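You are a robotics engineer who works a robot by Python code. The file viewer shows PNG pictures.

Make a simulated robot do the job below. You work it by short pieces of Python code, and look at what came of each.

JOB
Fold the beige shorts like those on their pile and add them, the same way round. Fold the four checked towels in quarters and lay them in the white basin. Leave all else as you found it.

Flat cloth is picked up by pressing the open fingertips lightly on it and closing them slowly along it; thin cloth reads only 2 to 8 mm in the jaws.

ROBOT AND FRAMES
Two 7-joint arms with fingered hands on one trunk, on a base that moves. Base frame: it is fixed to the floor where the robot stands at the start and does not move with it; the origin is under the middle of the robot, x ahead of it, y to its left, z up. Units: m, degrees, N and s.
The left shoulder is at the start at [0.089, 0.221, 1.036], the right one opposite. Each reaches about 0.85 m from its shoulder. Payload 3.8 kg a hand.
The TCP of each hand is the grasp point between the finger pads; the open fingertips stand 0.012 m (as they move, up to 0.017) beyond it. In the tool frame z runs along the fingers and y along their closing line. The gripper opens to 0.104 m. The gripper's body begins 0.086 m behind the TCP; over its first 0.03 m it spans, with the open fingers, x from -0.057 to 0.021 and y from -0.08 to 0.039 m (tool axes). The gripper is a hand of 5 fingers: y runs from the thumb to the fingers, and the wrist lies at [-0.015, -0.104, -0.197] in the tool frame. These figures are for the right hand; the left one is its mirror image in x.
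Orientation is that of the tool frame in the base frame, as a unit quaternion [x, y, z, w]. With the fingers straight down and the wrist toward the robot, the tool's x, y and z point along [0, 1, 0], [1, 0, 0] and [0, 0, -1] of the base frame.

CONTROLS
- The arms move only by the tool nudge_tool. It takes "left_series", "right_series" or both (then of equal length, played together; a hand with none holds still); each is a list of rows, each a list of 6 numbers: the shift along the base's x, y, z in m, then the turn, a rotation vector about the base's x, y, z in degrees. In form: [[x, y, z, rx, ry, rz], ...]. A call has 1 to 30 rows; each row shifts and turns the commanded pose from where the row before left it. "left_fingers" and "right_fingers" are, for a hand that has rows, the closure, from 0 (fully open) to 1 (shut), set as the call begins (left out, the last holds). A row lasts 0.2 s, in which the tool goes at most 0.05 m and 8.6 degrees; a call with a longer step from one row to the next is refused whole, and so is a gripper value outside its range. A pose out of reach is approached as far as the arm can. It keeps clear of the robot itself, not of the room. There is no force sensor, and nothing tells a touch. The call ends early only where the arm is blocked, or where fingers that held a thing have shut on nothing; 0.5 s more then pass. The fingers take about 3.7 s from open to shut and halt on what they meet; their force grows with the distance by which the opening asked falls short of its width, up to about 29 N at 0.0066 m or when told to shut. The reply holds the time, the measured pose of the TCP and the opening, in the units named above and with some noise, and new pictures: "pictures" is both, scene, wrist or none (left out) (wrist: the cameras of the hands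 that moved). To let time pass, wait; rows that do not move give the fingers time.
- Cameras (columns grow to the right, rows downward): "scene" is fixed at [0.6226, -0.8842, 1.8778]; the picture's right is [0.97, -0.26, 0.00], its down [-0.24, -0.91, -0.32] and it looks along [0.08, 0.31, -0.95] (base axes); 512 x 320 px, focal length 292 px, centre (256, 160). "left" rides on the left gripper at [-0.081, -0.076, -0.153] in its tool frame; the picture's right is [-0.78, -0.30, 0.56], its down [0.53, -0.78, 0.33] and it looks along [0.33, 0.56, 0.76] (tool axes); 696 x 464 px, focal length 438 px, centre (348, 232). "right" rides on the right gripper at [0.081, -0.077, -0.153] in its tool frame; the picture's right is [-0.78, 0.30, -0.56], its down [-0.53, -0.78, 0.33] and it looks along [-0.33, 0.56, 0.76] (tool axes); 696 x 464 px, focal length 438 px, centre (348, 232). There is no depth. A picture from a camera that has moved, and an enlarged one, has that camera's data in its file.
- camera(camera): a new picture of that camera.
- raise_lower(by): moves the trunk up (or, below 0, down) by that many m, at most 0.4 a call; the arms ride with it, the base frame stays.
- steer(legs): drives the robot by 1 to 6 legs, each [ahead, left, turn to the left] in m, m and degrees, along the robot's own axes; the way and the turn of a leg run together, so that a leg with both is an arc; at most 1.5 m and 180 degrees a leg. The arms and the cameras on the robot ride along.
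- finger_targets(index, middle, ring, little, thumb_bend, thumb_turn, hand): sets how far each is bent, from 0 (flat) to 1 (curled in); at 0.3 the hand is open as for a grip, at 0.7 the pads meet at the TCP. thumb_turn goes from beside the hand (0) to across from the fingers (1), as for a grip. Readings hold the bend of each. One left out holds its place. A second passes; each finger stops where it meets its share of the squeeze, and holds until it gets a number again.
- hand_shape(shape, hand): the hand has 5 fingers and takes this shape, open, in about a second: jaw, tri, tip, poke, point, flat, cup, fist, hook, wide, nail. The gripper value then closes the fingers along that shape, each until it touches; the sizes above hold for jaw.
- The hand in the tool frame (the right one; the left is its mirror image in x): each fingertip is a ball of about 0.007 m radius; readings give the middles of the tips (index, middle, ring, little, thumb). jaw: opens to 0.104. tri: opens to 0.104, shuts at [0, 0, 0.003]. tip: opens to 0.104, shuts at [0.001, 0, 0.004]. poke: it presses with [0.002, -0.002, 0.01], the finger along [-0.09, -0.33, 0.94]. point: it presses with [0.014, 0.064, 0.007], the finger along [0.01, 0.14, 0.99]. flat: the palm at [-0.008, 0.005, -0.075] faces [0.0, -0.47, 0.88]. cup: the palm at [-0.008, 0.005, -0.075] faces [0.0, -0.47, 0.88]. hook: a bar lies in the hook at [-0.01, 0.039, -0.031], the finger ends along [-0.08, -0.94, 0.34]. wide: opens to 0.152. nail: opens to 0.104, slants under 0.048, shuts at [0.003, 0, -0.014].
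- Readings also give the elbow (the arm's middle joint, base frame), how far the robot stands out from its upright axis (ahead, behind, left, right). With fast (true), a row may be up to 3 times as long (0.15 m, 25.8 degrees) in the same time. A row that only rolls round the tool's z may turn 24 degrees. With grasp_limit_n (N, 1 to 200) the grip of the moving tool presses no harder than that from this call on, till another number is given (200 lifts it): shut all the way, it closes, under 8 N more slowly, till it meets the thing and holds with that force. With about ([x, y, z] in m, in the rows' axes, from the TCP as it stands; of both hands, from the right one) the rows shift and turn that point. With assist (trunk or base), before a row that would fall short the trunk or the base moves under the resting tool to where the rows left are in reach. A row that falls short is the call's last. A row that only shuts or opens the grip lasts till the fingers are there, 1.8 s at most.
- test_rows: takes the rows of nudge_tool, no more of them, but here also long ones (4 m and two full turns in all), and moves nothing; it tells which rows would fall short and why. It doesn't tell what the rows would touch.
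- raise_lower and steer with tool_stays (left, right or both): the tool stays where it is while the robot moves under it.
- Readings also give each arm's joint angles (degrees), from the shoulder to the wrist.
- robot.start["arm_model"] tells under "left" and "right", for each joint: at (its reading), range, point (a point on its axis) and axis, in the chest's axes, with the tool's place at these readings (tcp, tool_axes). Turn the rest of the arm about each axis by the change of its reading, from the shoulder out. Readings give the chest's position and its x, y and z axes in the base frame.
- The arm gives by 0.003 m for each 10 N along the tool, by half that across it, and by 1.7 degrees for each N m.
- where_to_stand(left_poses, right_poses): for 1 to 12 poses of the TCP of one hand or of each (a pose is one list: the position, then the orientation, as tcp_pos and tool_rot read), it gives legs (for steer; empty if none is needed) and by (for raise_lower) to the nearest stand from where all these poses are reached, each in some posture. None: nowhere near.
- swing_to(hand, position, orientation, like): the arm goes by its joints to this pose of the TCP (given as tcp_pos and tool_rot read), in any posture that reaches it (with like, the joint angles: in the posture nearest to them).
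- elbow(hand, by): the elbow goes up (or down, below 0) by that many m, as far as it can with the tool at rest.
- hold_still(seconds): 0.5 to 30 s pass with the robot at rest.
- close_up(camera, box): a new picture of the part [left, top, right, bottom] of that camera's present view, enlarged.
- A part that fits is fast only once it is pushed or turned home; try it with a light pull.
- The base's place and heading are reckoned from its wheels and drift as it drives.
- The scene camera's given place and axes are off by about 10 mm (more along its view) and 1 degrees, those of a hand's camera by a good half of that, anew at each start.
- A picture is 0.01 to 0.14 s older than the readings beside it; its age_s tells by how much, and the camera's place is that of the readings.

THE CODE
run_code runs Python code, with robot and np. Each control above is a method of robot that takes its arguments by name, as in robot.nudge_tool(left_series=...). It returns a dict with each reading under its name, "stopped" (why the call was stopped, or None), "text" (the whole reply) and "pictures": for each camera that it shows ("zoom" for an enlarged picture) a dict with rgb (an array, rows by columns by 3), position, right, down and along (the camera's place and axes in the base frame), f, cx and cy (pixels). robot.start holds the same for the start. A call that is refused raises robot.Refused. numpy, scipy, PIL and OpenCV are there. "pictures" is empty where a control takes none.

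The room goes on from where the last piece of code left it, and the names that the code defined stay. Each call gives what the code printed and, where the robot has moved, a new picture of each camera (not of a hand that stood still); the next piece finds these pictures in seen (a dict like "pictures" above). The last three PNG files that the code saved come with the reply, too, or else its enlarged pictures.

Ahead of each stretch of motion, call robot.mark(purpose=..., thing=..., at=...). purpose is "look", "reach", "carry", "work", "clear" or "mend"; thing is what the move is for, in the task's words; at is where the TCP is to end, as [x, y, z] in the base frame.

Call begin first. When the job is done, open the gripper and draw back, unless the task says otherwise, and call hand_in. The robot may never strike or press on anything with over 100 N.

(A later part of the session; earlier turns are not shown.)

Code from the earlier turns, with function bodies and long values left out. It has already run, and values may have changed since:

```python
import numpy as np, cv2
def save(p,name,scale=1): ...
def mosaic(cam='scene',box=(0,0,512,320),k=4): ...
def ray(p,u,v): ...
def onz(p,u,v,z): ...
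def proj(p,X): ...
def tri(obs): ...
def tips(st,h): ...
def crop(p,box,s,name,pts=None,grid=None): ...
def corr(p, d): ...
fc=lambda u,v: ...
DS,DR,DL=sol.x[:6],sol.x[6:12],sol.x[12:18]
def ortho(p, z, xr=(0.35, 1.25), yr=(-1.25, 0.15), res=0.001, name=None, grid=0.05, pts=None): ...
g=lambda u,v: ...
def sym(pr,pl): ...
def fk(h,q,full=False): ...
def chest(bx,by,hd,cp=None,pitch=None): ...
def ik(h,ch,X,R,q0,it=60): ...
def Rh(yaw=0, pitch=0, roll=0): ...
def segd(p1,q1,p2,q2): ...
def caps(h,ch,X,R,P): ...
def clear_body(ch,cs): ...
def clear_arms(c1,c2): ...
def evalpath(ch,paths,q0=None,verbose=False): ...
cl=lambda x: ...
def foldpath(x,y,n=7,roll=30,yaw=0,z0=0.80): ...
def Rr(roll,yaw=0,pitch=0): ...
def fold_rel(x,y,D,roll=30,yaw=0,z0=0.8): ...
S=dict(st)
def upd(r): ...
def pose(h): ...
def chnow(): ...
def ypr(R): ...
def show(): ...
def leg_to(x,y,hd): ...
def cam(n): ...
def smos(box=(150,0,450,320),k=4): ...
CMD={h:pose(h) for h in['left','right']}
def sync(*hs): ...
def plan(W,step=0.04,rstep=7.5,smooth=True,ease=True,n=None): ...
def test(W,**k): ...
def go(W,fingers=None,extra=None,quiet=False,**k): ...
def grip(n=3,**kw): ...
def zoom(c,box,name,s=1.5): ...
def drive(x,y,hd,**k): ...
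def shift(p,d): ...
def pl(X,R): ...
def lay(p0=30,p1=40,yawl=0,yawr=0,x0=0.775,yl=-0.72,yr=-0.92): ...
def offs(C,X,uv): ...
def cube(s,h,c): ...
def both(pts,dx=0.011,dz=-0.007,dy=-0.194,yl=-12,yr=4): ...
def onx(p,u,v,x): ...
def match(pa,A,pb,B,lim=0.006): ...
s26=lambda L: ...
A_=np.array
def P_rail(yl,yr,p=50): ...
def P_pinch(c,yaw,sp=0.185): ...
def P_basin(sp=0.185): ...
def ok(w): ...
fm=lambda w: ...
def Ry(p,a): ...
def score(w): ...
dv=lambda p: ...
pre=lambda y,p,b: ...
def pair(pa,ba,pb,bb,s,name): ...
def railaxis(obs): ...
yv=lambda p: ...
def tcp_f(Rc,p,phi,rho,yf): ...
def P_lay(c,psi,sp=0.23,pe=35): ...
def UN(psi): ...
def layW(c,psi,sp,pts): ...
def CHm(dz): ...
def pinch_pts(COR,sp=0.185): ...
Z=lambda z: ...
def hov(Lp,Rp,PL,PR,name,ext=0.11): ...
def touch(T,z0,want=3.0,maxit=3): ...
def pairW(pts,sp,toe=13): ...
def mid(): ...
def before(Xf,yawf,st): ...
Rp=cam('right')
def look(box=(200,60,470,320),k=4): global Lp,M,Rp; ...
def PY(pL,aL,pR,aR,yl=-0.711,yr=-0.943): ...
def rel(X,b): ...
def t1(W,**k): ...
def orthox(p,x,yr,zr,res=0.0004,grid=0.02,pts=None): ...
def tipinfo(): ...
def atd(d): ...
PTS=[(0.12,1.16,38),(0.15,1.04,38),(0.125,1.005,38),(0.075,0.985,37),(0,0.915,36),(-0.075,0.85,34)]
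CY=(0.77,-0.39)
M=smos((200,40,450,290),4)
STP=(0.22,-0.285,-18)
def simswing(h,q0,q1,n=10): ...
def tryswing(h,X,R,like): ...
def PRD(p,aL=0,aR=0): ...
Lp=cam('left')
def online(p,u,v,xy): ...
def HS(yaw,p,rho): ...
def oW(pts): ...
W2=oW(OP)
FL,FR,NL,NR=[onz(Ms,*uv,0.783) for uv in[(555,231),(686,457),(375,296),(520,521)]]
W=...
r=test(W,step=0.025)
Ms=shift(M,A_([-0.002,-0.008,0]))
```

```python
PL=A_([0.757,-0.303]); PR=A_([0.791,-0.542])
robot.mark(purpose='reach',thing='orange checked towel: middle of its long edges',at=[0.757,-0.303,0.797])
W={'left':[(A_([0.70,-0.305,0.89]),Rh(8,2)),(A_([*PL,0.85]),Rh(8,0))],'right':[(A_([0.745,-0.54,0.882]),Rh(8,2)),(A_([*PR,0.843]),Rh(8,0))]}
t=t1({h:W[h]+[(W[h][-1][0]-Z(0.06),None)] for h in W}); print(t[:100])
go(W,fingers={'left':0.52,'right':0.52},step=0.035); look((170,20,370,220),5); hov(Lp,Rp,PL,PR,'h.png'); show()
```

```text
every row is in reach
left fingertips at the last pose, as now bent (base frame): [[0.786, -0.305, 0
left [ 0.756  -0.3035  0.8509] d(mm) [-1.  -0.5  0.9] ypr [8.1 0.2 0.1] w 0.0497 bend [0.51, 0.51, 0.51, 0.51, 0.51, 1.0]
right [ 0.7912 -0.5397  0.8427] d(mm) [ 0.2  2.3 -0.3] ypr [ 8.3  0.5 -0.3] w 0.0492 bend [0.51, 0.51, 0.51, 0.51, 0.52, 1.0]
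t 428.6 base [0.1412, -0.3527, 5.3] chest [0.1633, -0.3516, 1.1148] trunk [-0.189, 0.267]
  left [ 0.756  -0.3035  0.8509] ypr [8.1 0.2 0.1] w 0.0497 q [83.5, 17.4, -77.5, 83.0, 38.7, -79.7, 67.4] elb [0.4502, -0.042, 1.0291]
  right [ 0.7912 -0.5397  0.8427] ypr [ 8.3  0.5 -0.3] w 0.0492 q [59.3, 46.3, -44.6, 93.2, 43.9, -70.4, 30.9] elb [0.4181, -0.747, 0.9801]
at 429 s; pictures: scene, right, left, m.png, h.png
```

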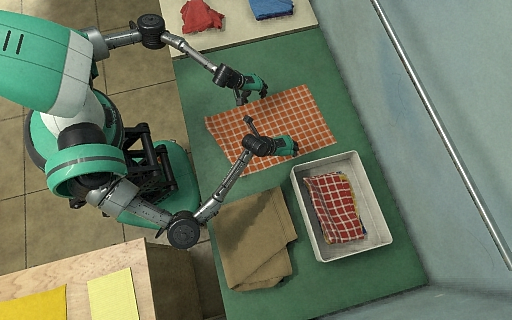

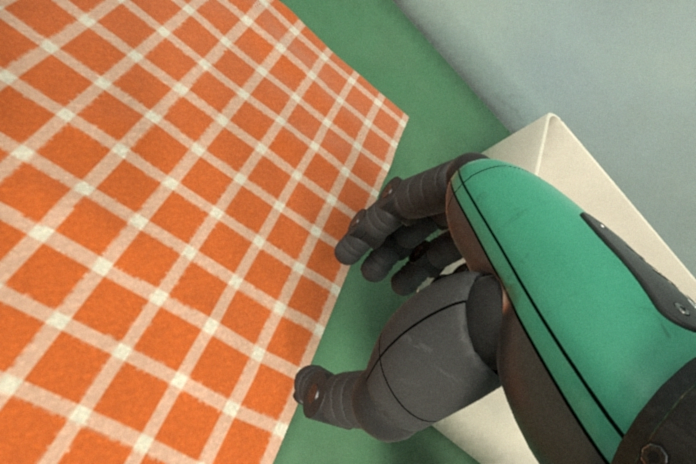

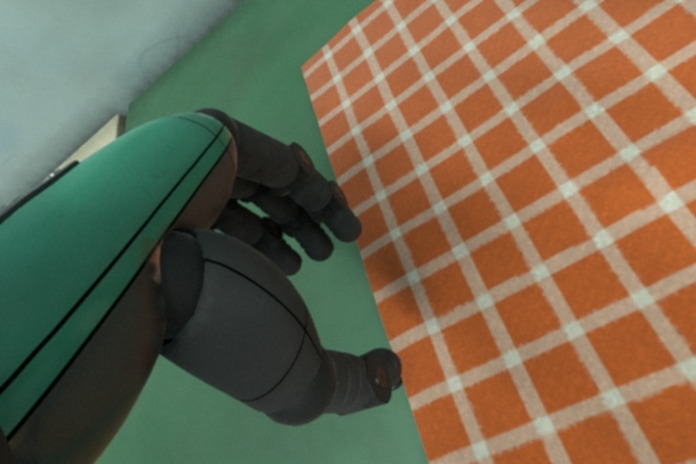

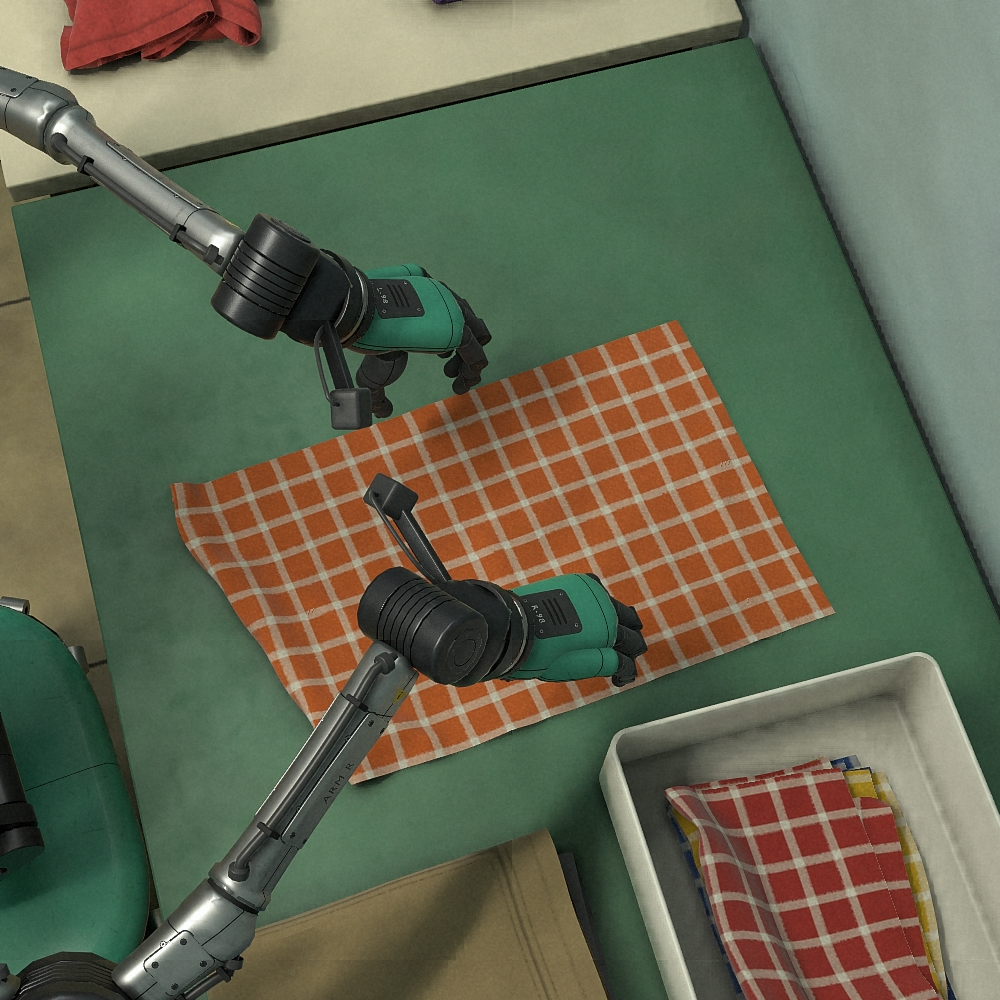

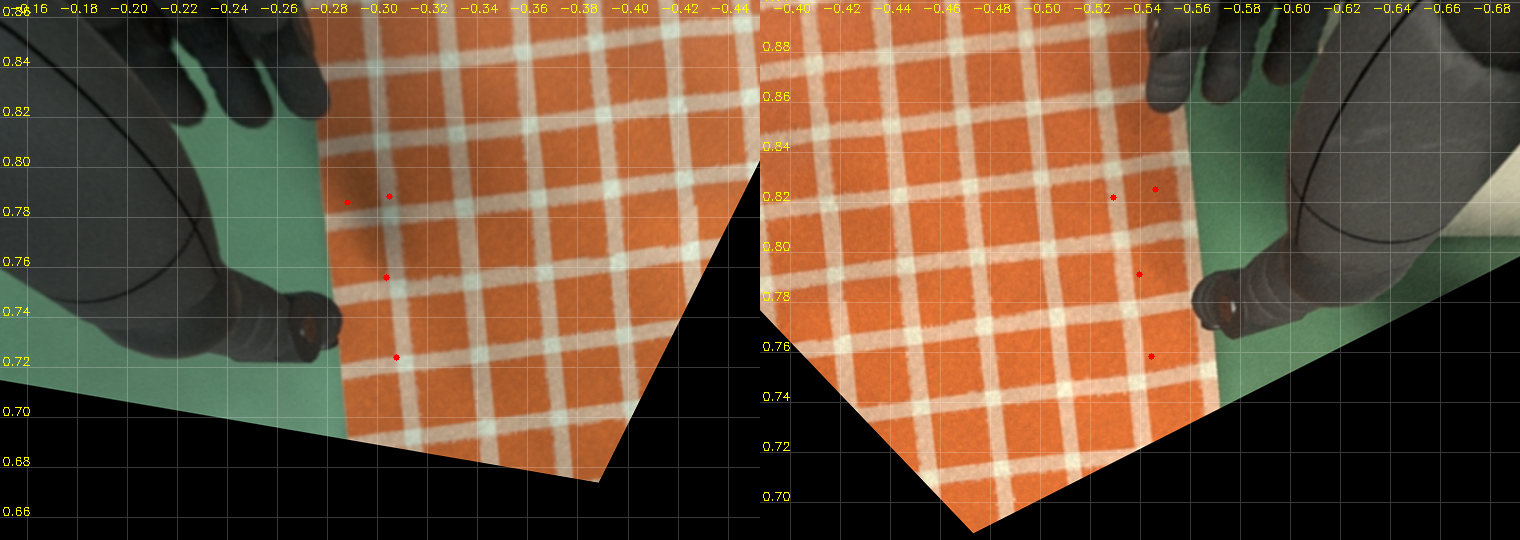

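```python
touch({'left':A_([0.760,-0.305]),'right':A_([0.786,-0.5425])},{'left':0.7935,'right':0.7855})
robot.mark(purpose='work',thing='orange checked towel: first fold',at=[0.89,-0.35,1.08])
grip(n=2,left=1,right=1)
c,spN,yw=mid(); print(c,spN,yw)
W=pairW([(c[0],c[1],0.84,yw,2),(c[0]+0.01,c[1]+0.004,0.96,yw+2,14),(0.83,-0.39,1.06,14,30),(0.885,-0.355,1.085,17,38)],spN+0.002,toe=0)
t=t1(W); print(t[:100])
go(W,step=0.028); show(); look((200,20,400,200),5)
```

```text
left [ 0.76   -0.305   0.7966] d(mm) [0.  0.  3.1] ypr [ 8.2  0.6 -0.1] w 0.0499 bend [0.51, 0.51, 0.51, 0.51, 0.51, 1.0]
right [ 0.7849 -0.5401  0.7862] d(mm) [-1.1  2.4  0.7] ypr [ 8.2  0.5 -0.3] w 0.0492 bend [0.51, 0.51, 0.51, 0.51, 0.52, 1.0]
right [ 0.7853 -0.5399  0.7845] d(mm) [-0.7  2.6  2.8] ypr [ 8.2  0.5 -0.3] w 0.0494 bend [0.51, 0.51, 0.51, 0.51, 0.51, 1.0]
left [ 0.759  -0.3054  0.7977] d(mm) [-1.  -0.4  4.2] w 0.0 bend [0.68, 0.7, 0.72, 0.72, 0.7, 1.0] t 433.7
right [ 0.7855 -0.5395  0.7843] d(mm) [-0.5  3.   2.6] w 0.0 bend [0.71, 0.72, 0.72, 0.72, 0.68, 1.0] t 433.7
[ 0.773   -0.42375  0.7876 ] 0.2389189193010884 6.247501635738885
every row is in reach
left fingertips at the last pose, as now bent (base frame): [[0.856, -0.244, 1
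left [ 0.8494 -0.2406  1.0919] d(mm) [-0.4 -0.8 -0.1] ypr [16.9 38.1  0.2] w 0.0 bend [0.69, 0.71, 0.72, 0.72, 0.7, 1.0]
right [ 0.9206 -0.4679  1.0854] d(mm) [0.4 2.3 0.4] ypr [17.2 38.5 -0.5] w 0.0 bend [0.71, 0.72, 0.72, 0.72, 0.68, 1.0]
t 437.2 base [0.1412, -0.3527, 5.3] chest [0.1636, -0.3521, 1.1147] trunk [-0.189, 0.267]
  left [ 0.8494 -0.2406  1.0919] ypr [16.9 38.1  0.2] w 0.0 q [100.0, 19.9, -76.7, 84.1, 16.0, -79.8, 73.4] elb [0.457, -0.0288, 1.1111]
  right [ 0.9206 -0.4679  1.0854] ypr [17.2 38.5 -0.5] w 0.0 q [76.8, 33.9, -40.0, 80.9, 36.0, -47.8, 22.0] elb [0.4771, -0.691, 1.0261]
at 441 s; pictures: scene, right, left, m.png
```

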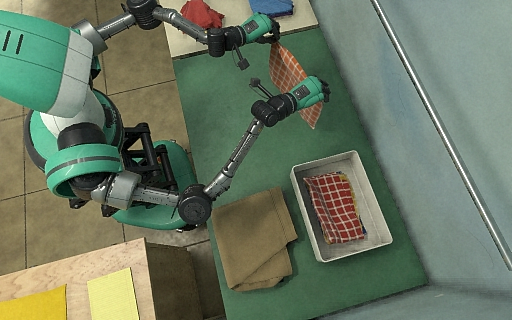

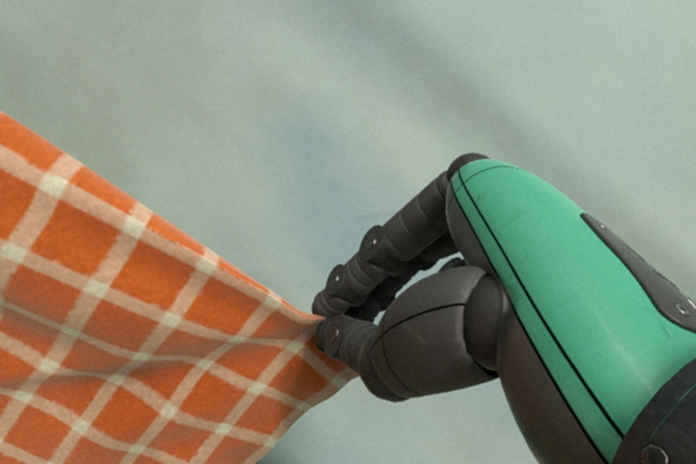

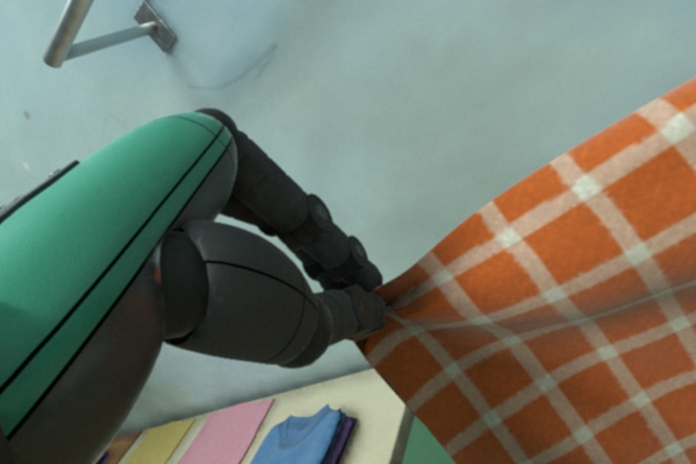

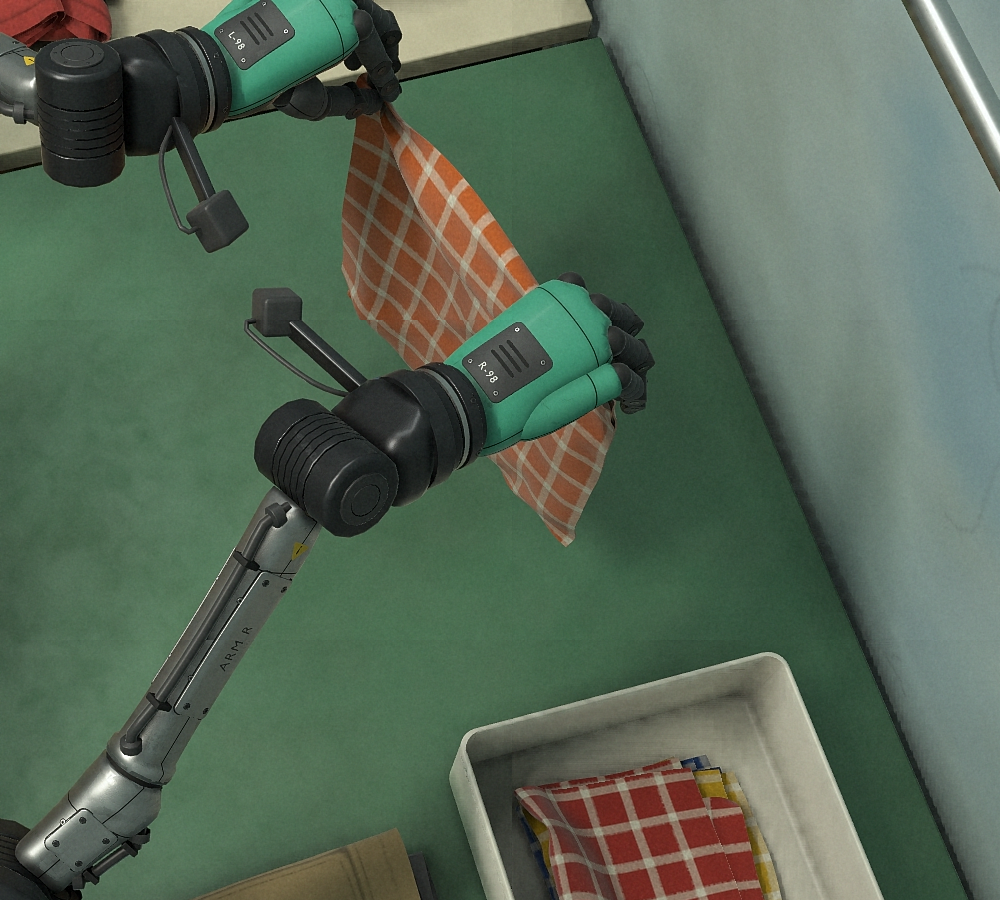

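```python
z1=corr(robot.close_up(camera='scene',box=[255,35,330,100])['pictures']['zoom'],DS); save(z1,'a.png',2.2)
z2=corr(robot.close_up(camera='scene',box=[280,85,350,135])['pictures']['zoom'],DS); save(z2,'b.png',2.2)
```

```text
at 441 s; pictures: a.png, b.png
```

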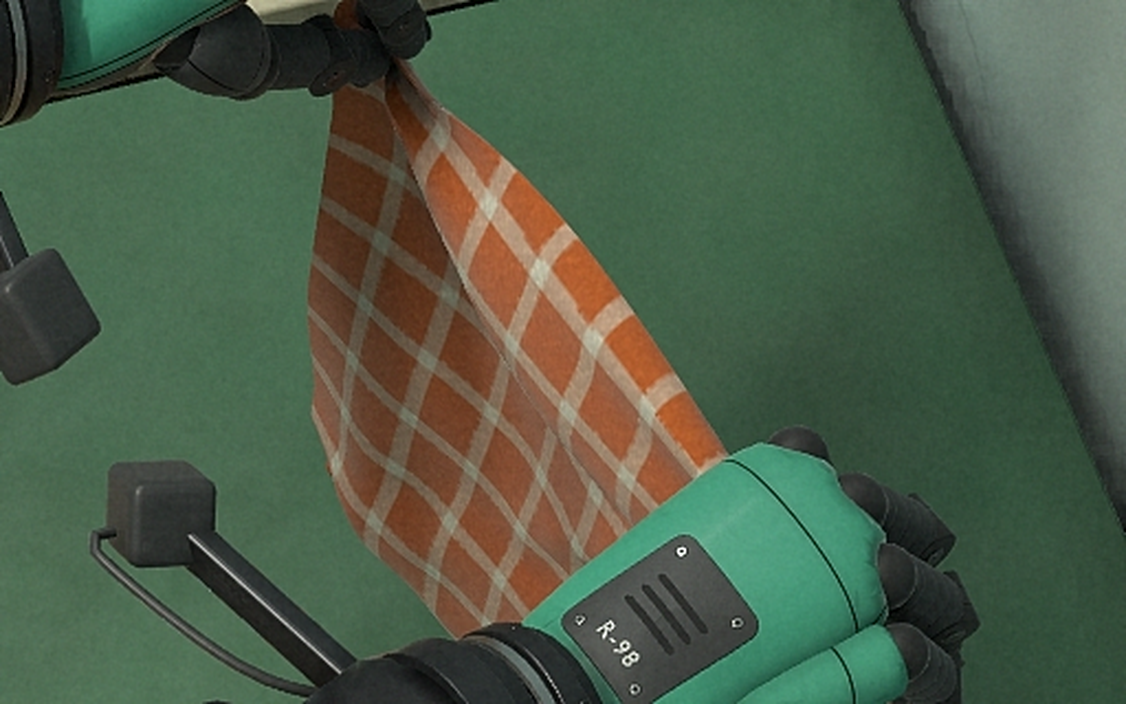

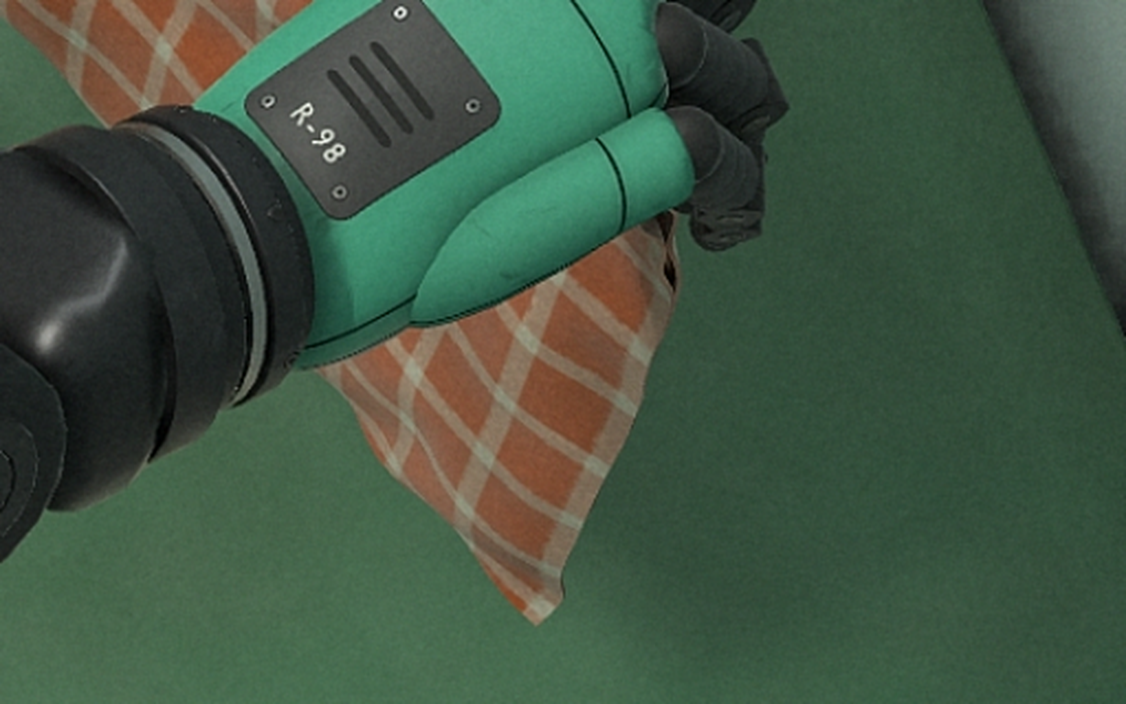

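```python
spO=spN+0.002
robot.mark(purpose='work',thing='orange checked towel: lay it down folded in half',at=[0.657,-0.424,0.811])
W=layW(CY,17,spO,PTS[1:]+[(-0.098,0.828,32),(-0.118,0.811,29)])
rows,poses=plan(W,step=0.028); w=evalpath(chnow(),{'right':poses['right'][1::2]},{h:S[h+'_joint angles'] for h in CMD},verbose=True)
go(layW(CY,17,spO,PTS[1:5]),step=0.028); print(S['right_elbow'],S['left_elbow'])
if S['right_elbow'][2]>0.93:
    go(layW(CY,17,spO,PTS[5:]+[(-0.098,0.828,32),(-0.118,0.811,29)]),step=0.026); show()
look((170,40,370,220),5)
```

```text
0 right [ 0.947 -0.462  1.051] [ 77.  30. -42.  73.  36. -42.  20.] 0.0 elbow [ 0.48 -0.67  1.02] body 0.267
1 right [ 0.926 -0.468  1.006] [ 69.  34. -41.  80.  31. -40.  25.] 0.0 elbow [ 0.46 -0.69  0.99] body 0.27
2 right [ 0.877 -0.483  0.985] [ 60.  42. -38.  94.  29. -43.  31.] 0.0 elbow [ 0.43 -0.73  0.98] body 0.279
3 right [ 0.838 -0.495  0.95 ] [ 50.  48. -36. 104.  25. -42.  36.] 0.0 elbow [ 0.39 -0.76  0.96] body 0.28
4 right [ 0.8   -0.507  0.911] [ 40.  53. -33. 111.  19. -39.  42.] 0.0 elbow [ 0.36 -0.78  0.95] body 0.273
5 right [ 0.761 -0.519  0.875] [ 28.  58. -29. 117.  13. -36.  49.] 0.0 elbow [ 0.32 -0.8   0.95] body 0.264
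6 right [ 0.722 -0.531  0.838] [ 16.  61. -24. 121.   6. -34.  55.] 0.0 elbow [ 0.29 -0.81  0.96] body 0.253
7 right [ 0.692 -0.54   0.811] [  9.  64. -22. 124.   5. -34.  58.] 0.0 elbow [ 0.27 -0.82  0.97] body 0.247
left [ 0.7337 -0.2753  0.9221] d(mm) [-1.1 -0.5  0.1] ypr [17.3 36.   0. ] w 0.0 bend [0.69, 0.71, 0.72, 0.72, 0.7, 1.0]
right [ 0.8051 -0.5034  0.9148] d(mm) [-0.1  1.8 -0.2] ypr [17.2 36.3 -0.6] w 0.0 bend [0.71, 0.72, 0.72, 0.72, 0.68, 1.0]
[0.362, -0.7751, 0.9508] [0.437, -0.007, 1.0301]
left [ 0.6211 -0.3101  0.8184] d(mm) [-0.8 -0.8  0.4] ypr [17.  29.3 -0.1] w 0.0 bend [0.68, 0.71, 0.72, 0.72, 0.7, 1.0]
right [ 0.6916 -0.537   0.8113] d(mm) [-0.8  2.7  0.3] ypr [17.  29.3 -0.2] w 0.0 bend [0.71, 0.72, 0.72, 0.72, 0.68, 1.0]
t 446.4 base [0.1413, -0.3527, 5.3] chest [0.1633, -0.3519, 1.1148] trunk [-0.189, 0.267]
  left [ 0.6211 -0.3101  0.8184] ypr [17.  29.3 -0.1] w 0.0 q [73.8, 21.8, -97.5, 116.3, -4.4, -105.4, 101.4] elb [0.422, -0.0231, 0.9761]
  right [ 0.6916 -0.537   0.8113] ypr [17.  29.3 -0.2] w 0.0 q [7.8, 62.8, -20.9, 124.4, 4.5, -34.7, 56.3] elb [0.2681, -0.82, 0.964]
at 447 s; pictures: scene, right, left, m.png
```

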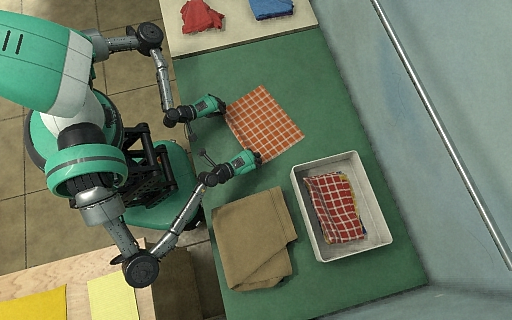

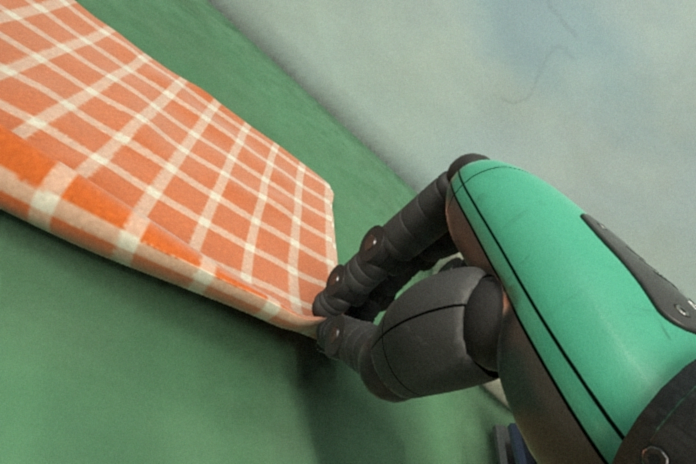

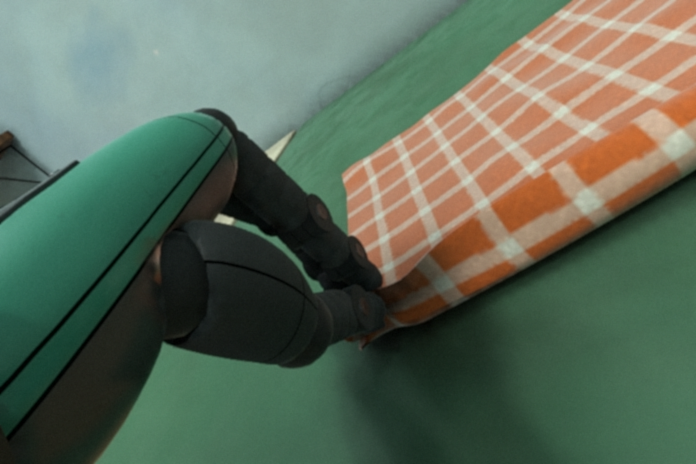

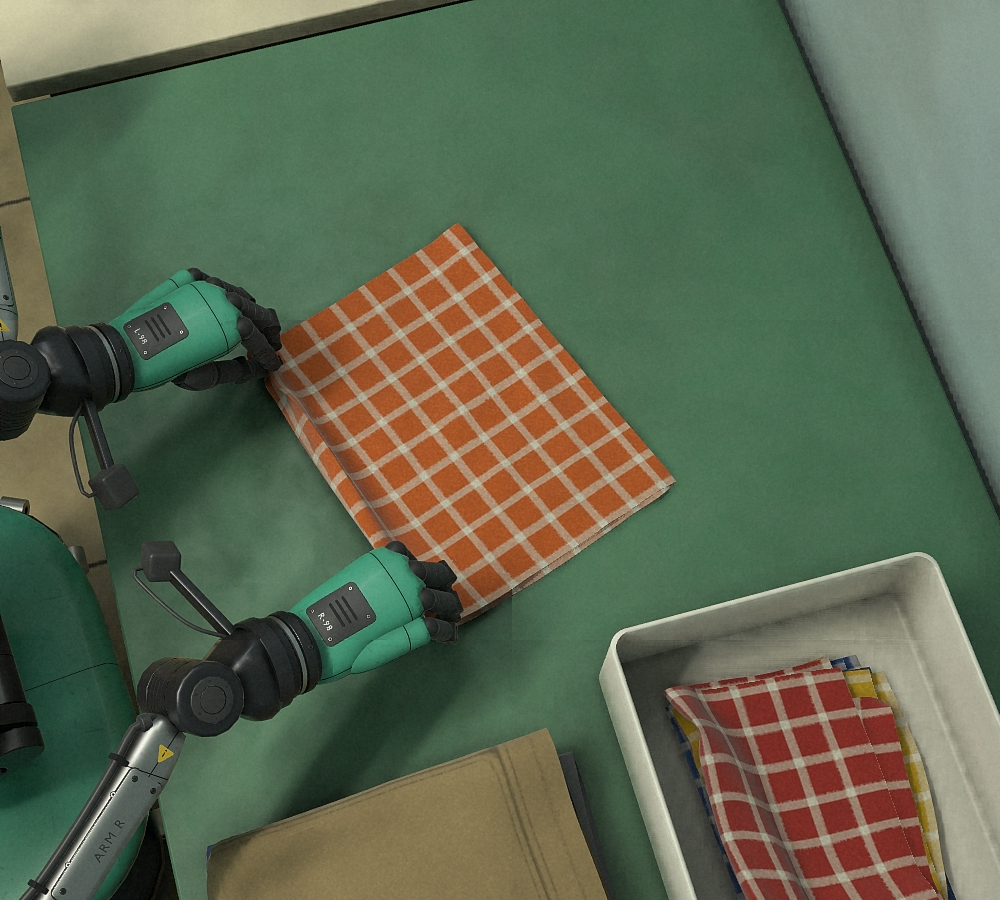

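```python
robot.mark(purpose='clear',thing='orange checked towel',at=[0.66,-0.42,0.91])
grip(n=2,left=0.65,right=0.65)
go(layW(CY,17,spO,[(-0.134,0.826,23),(-0.134,0.86,15),(-0.11,0.91,8)]),step=0.025); show()
look((170,40,370,220),5)
ortho(M,0.785,(0.55,1.0),(-0.65,-0.15),0.0005,grid=0.02,name='o.png')
```

```text
left [ 0.6211 -0.3102  0.8183] d(mm) [-0.8 -0.9  0.3] w 0.0382 bend [0.56, 0.56, 0.56, 0.56, 0.55, 1.0] t 447.9
right [ 0.6918 -0.5371  0.8114] d(mm) [-0.6  2.6  0.4] w 0.0365 bend [0.56, 0.56, 0.56, 0.56, 0.56, 1.0] t 447.9
left [ 0.6284 -0.3071  0.9176] d(mm) [-1.2 -0.1  0.6] ypr [16.8  8.2 -0.2] w 0.0382 bend [0.56, 0.56, 0.56, 0.56, 0.55, 1.0]
right [ 0.7003 -0.5352  0.9102] d(mm) [0.3 2.2 0.2] ypr [17.2  8.7 -0.2] w 0.0365 bend [0.56, 0.56, 0.56, 0.56, 0.56, 1.0]
t 450.2 base [0.1412, -0.3527, 5.3] chest [0.1635, -0.3519, 1.1144] trunk [-0.189, 0.267]
  left [ 0.6284 -0.3071  0.9176] ypr [16.8  8.2 -0.2] w 0.0382 q [79.2, 22.3, -72.5, 116.9, 28.2, -109.0, 85.5] elb [0.4358, -0.018, 1.012]
  right [ 0.7003 -0.5352  0.9102] ypr [17.2  8.7 -0.2] w 0.0365 q [44.0, 62.1, -29.0, 121.8, 49.2, -68.9, 32.8] elb [0.3512, -0.8078, 0.996]
at 450 s; pictures: scene, right, left, m.png, o.png
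```

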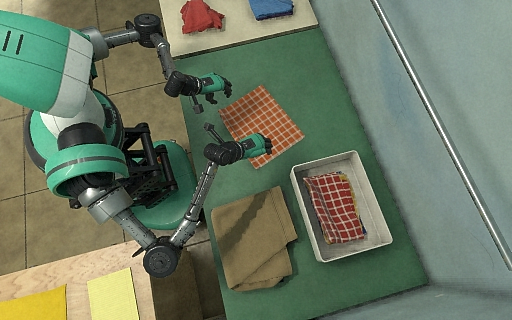

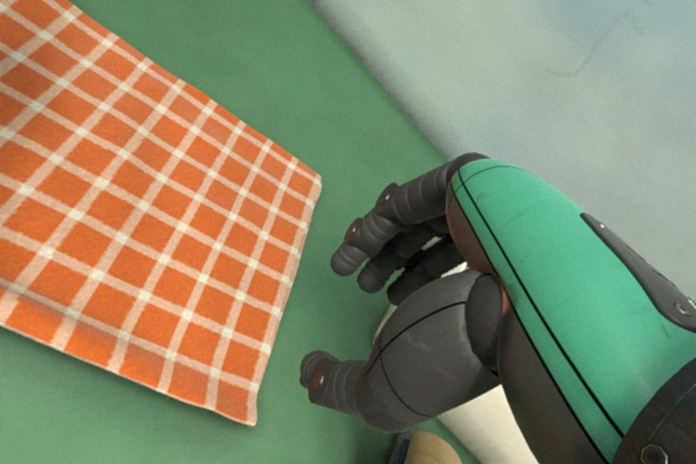

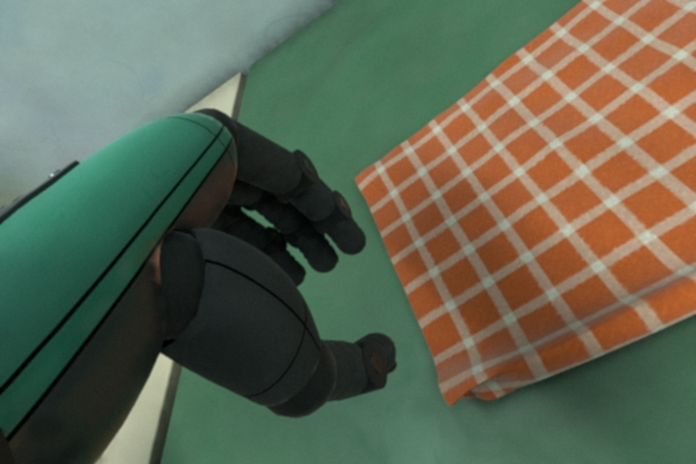

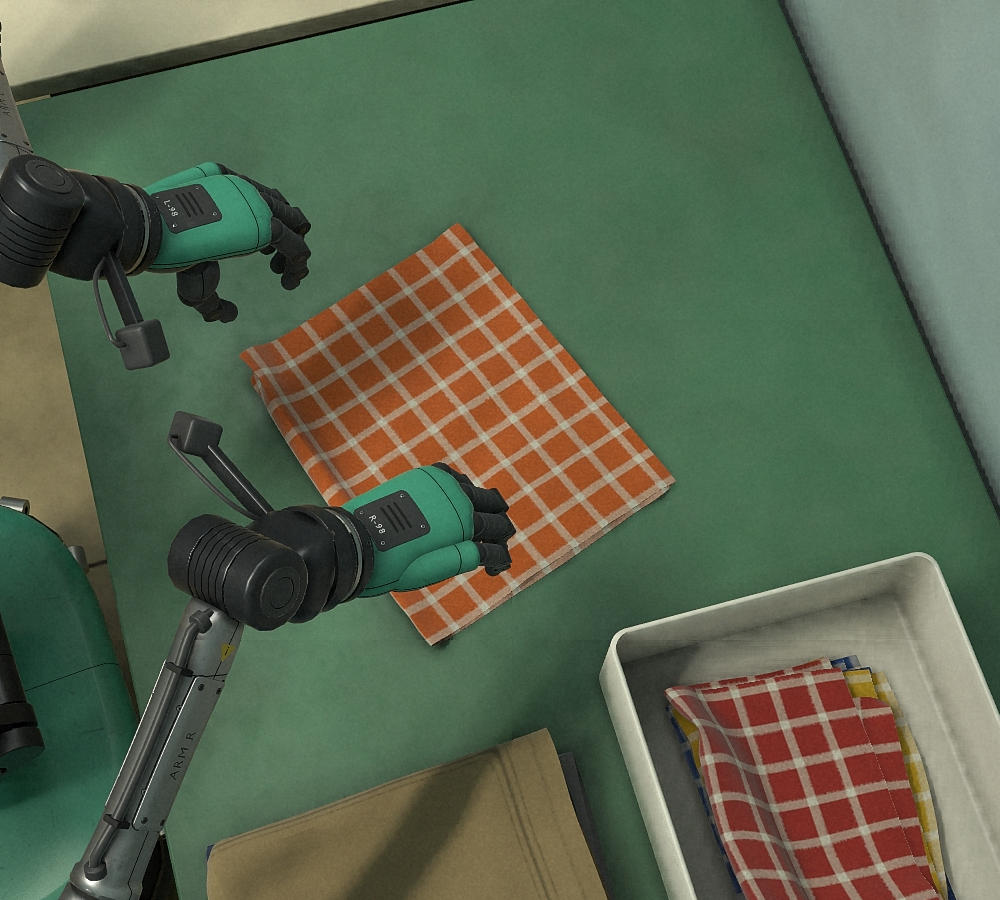

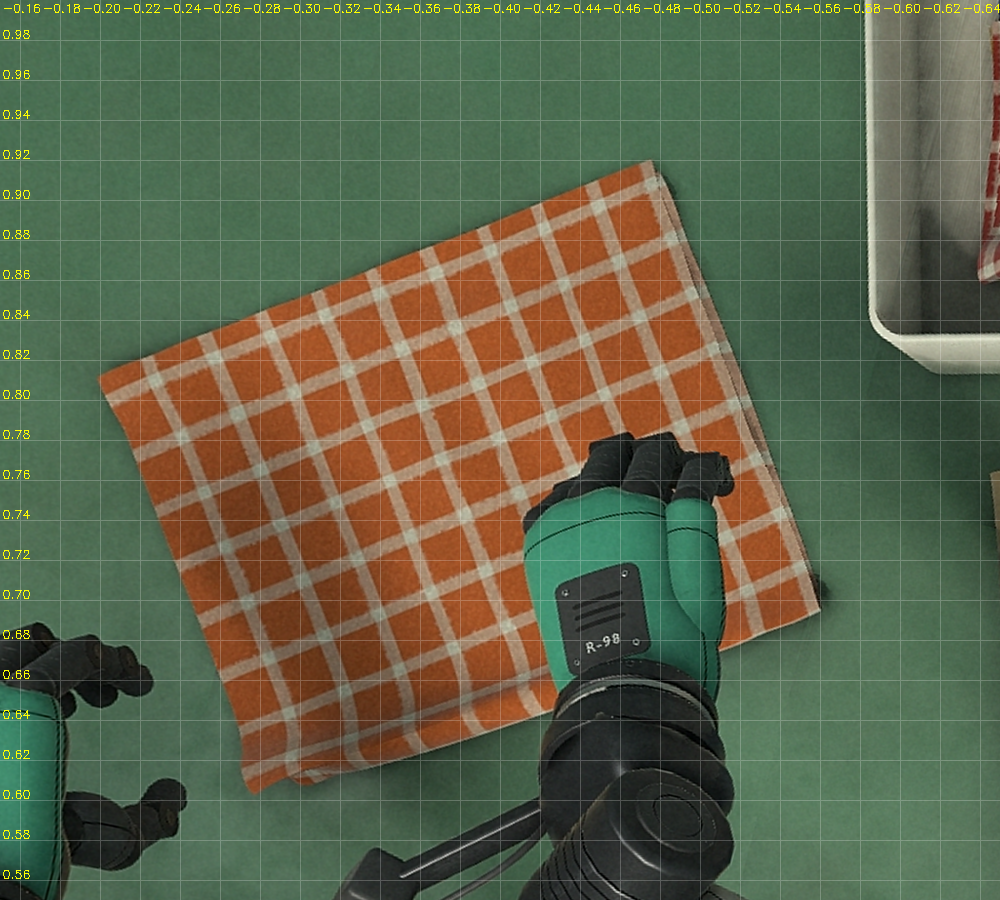

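```python
CORo=np.array([[0.812,-0.199],[0.918,-0.478],[0.695,-0.561],[0.603,-0.276]])
PLm,PRm,yawp=pinch_pts(CORo,0.177); print(PLm,PRm,yawp)
OFF=A_([-0.002,-0.0115,0]); PL=PLm+OFF[:2]; PR=PRm+OFF[:2]
robot.mark(purpose='reach',thing='orange checked towel: centre line for the second fold',at=[float(PL[0]),float(PL[1]),0.79])
XL,ywL=before([*PL,0.925],yawp-13,STP); XR,ywR=before([*PR,0.918],yawp+13,STP)
W=pairW([((XL[0]+XR[0])/2*.5+0.333,(XL[1]+XR[1])/4-0.211,0.925,-16,6)],0.21,toe=7)
W['left'].append((XL,Rh(ywL,4))); W['right'].append((XR,Rh(ywR,4)))
r=test(W,rstep=8)
rows,poses=plan(W,rstep=8); w=evalpath(chnow(),{'right':poses['right'][1::2]},{h:S[h+'_joint angles'] for h in CMD},verbose=True)
if 'every row' in r['text']:
    go(W,fingers={'left':0.52,'right':0.52},rstep=8); show()
```

```text
[ 0.83999077 -0.34776268] [ 0.67400923 -0.40923732] -69.67686317033704
rows 11 | every row is in reach
{'err': 0.0, 'body': 0.132, 'arms': 0.015, 'elb': 80.013, 'zmin': 1.014, 'lim': 14.205}
0 right [ 0.68  -0.511  0.917] [ 56.  63. -42. 127.  45. -76.  49.] 0.0 elbow [ 0.37 -0.81  1.02] body 0.237
1 right [ 0.657 -0.47   0.923] [ 67.  55. -55. 130.  38. -91.  67.] 0.0 elbow [ 0.41 -0.78  1.02] body 0.191
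2 right [ 0.639 -0.424  0.925] [  83.   46.  -72.  128.   40. -102.   86.] 0.0 elbow [ 0.46 -0.74  1.05] body 0.156
3 right [ 0.624 -0.373  0.924] [ 103.   32.  -92.  121.   52. -105.  110.] 0.0 elbow [ 0.5  -0.67  1.12] body 0.141
4 right [ 0.612 -0.314  0.92 ] [ 117.   15. -104.  109.   70. -102.  127.] 0.0 elbow [ 0.51 -0.59  1.18] body 0.137
left [ 0.7368 -0.1767  0.9256] d(mm) [-1.4 -0.2  0.6] ypr [-59.6   4.3  -0.1] w 0.0494 bend [0.51, 0.51, 0.51, 0.51, 0.51, 1.0]
right [ 0.61   -0.2966  0.9177] d(mm) [-0.   2.  -0.3] ypr [-33.3   4.6  -0.5] w 0.0497 bend [0.51, 0.51, 0.51, 0.51, 0.51, 1.0]
t 453.0 base [0.1412, -0.3527, 5.3] chest [0.1636, -0.352, 1.1142] trunk [-0.189, 0.267]
  left [ 0.7368 -0.1767  0.9256] ypr [-59.6   4.3  -0.1] w 0.0494 q [80.6, 39.6, -58.1, 80.3, 92.5, -69.7, -32.3] elb [0.3958, 0.06, 1.039]
  right [ 0.61   -0.2966  0.9177] ypr [-33.3   4.6  -0.5] w 0.0497 q [101.8, 11.8, -91.1, 104.0, 57.4, -115.3, 123.5] elb [0.517, -0.5709, 1.1119]
at 453 s; pictures: scene, right, left
```

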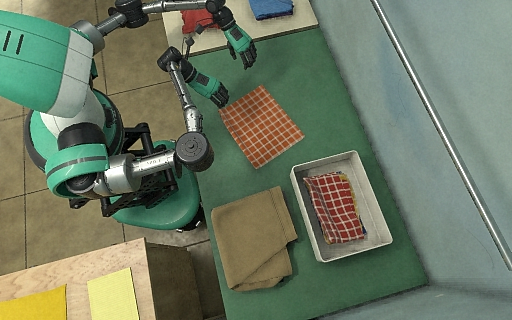

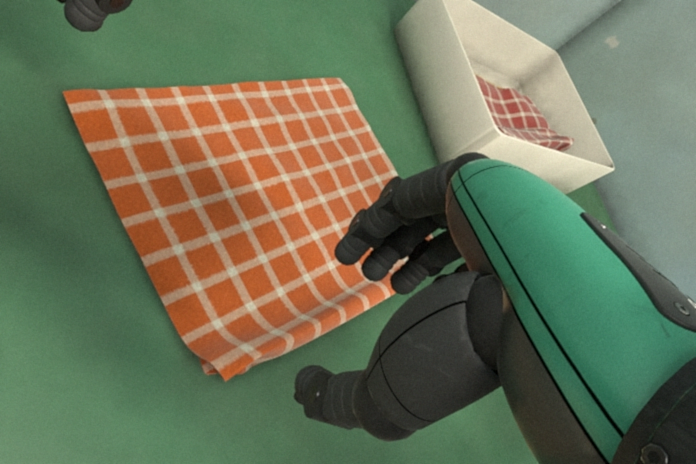

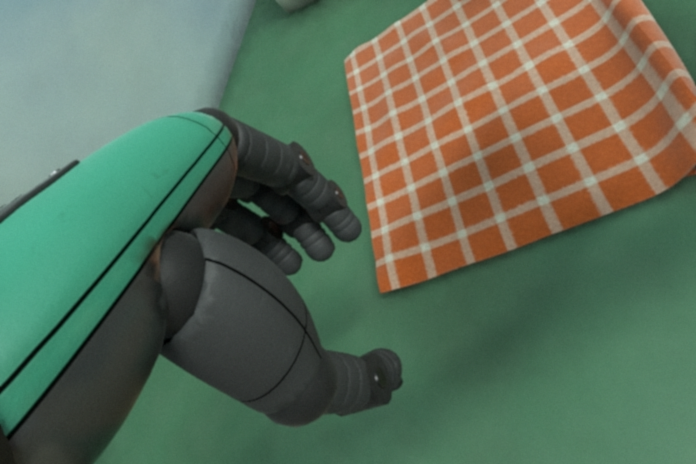

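```python
zr=zoom('right',[150,220,420,400],'zr.png',1.4)
drive(*STP)
W={'left':[(A_([*PL,0.85]),Rh(yawp-13,0))],'right':[(A_([*PR,0.843]),Rh(yawp+13,0))]}
t=t1({h:W[h]+[(W[h][-1][0]-Z(0.06),None)] for h in W}); print(t[:100])
go(W,step=0.035); Lp=cam('left');Rp=cam('right'); hov(Lp,Rp,PL,PR,'h.png'); show()
```

```text
t 454.9 base [0.2201, -0.2865, -17.7] chest [0.2411, -0.2919, 1.1142] trunk [-0.189, 0.268]
  left [ 0.8374 -0.3534  0.925 ] ypr [-82.4   4.1  -0.2] w 0.0494 q [80.6, 39.6, -58.1, 80.4, 92.4, -69.7, -32.1] elb [0.614, -0.003, 1.039]
  right [ 0.674  -0.4142  0.9171] ypr [-56.2   4.5  -0.2] w 0.0497 q [101.7, 11.9, -90.9, 104.2, 57.3, -115.2, 123.7] elb [0.4811, -0.632, 1.1112]
every row is in reach
left fingertips at the last pose, as now bent (base frame): [[0.834, -0.392, 0
left [ 0.8358 -0.3596  0.8503] d(mm) [-2.2 -0.3  0.3] ypr [-82.8   0.1  -0.1] w 0.0494 bend [0.51, 0.51, 0.51, 0.51, 0.51, 1.0]
right [ 0.6724 -0.4187  0.8427] d(mm) [ 0.4  2.  -0.3] ypr [-56.6   0.7  -0.4] w 0.0497 bend [0.51, 0.51, 0.51, 0.51, 0.51, 1.0]
t 457.0 base [0.2201, -0.2865, -17.7] chest [0.2408, -0.2919, 1.1137] trunk [-0.189, 0.268]
  left [ 0.8358 -0.3596  0.8503] ypr [-82.8   0.1  -0.1] w 0.0494 q [76.5, 36.7, -62.1, 77.0, 88.4, -66.0, -34.5] elb [0.6119, -0.0151, 1.0161]
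  right [ 0.6724 -0.4187  0.8427] ypr [-56.6   0.7  -0.4] w 0.0497 q [104.2, 12.1, -103.9, 102.8, 61.8, -101.3, 130.0] elb [0.48, -0.6332, 1.1159]
at 457 s; pictures: scene, right, left, zr.png, h.png
```

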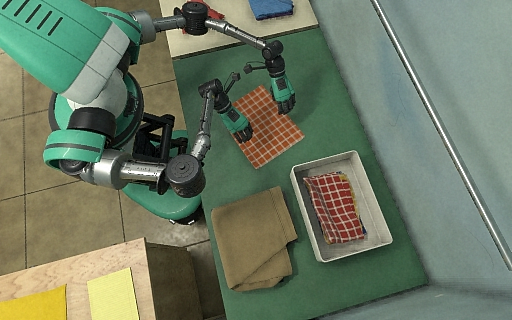

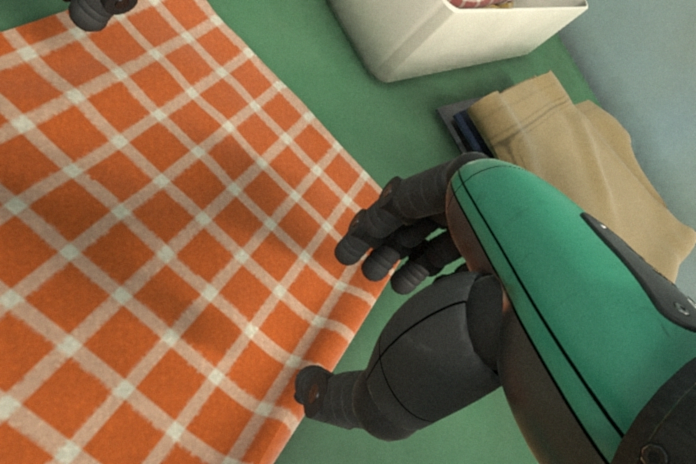

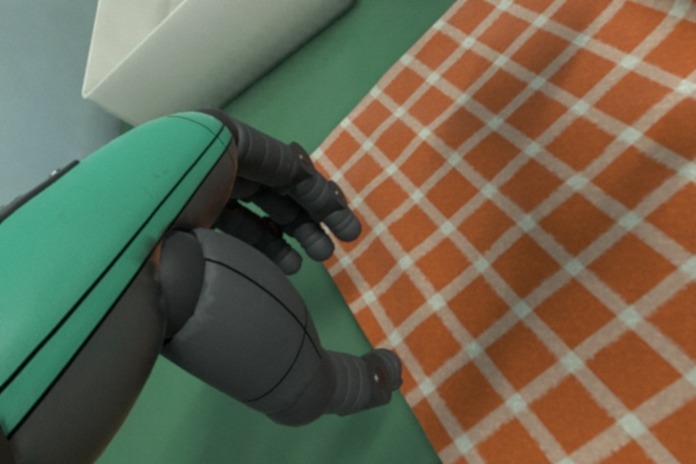

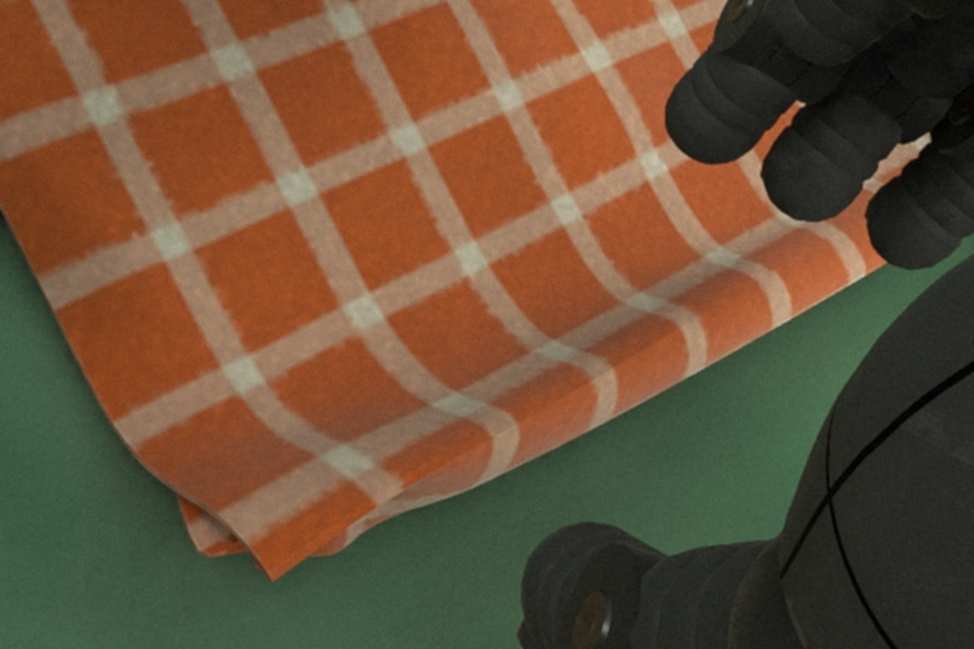

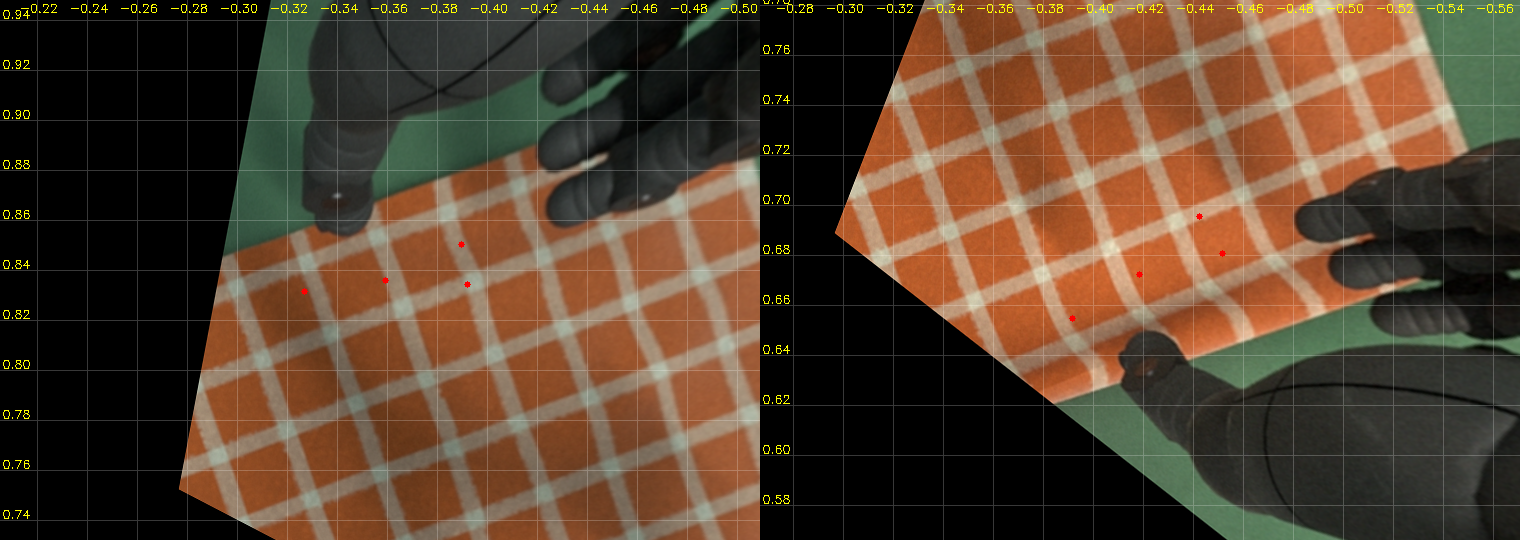

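```python
PL=A_([0.8385,-0.3625]); PR=A_([0.670,-0.4175])
touch({'left':PL,'right':PR},{'left':0.794,'right':0.7855})
robot.mark(purpose='work',thing='orange checked towel: second fold',at=[0.754,-0.39,0.935])
grip(n=2,left=1,right=1)
c,sp2,yw=mid(); print(c,sp2,yw)
go(pairW([(c[0],c[1],0.83,yw,2),(c[0],c[1],0.94,yw,8)],sp2+0.003),step=0.022)
look((170,20,370,220),5)
```

```text
left [ 0.8354 -0.3633  0.7967] d(mm) [-3.1 -0.8  2.7] ypr [-82.8   0.2   0.1] w 0.0497 bend [0.51, 0.51, 0.51, 0.51, 0.51, 1.0]
right [ 0.67   -0.4153  0.7882] d(mm) [0.  2.2 2.7] ypr [-56.6   0.6  -0.3] w 0.0499 bend [0.51, 0.51, 0.51, 0.51, 0.51, 1.0]
left [ 0.8353 -0.3625  0.7978] d(mm) [-3.2  0.   3.8] w 0.0 bend [0.7, 0.71, 0.72, 0.72, 0.7, 1.0] t 461.8
right [ 0.6701 -0.4147  0.7883] d(mm) [0.1 2.8 2.8] w 0.0 bend [0.7, 0.72, 0.72, 0.72, 0.68, 1.0] t 461.8
[ 0.75425 -0.39     0.78975] 0.1772491184745357 -71.9228257031752
left [ 0.8374 -0.3626  0.9475] d(mm) [-2.5 -0.6  0.5] ypr [-85.1   8.3   0.1] w 0.0 bend [0.69, 0.7, 0.72, 0.72, 0.7, 1.0]
right [ 0.6691 -0.4152  0.94  ] d(mm) [ 0.5  2.8 -0. ] ypr [-58.9   8.5  -0.2] w 0.0 bend [0.7, 0.72, 0.72, 0.72, 0.69, 1.0]
at 466 s; pictures: scene, right, left, m.png
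```

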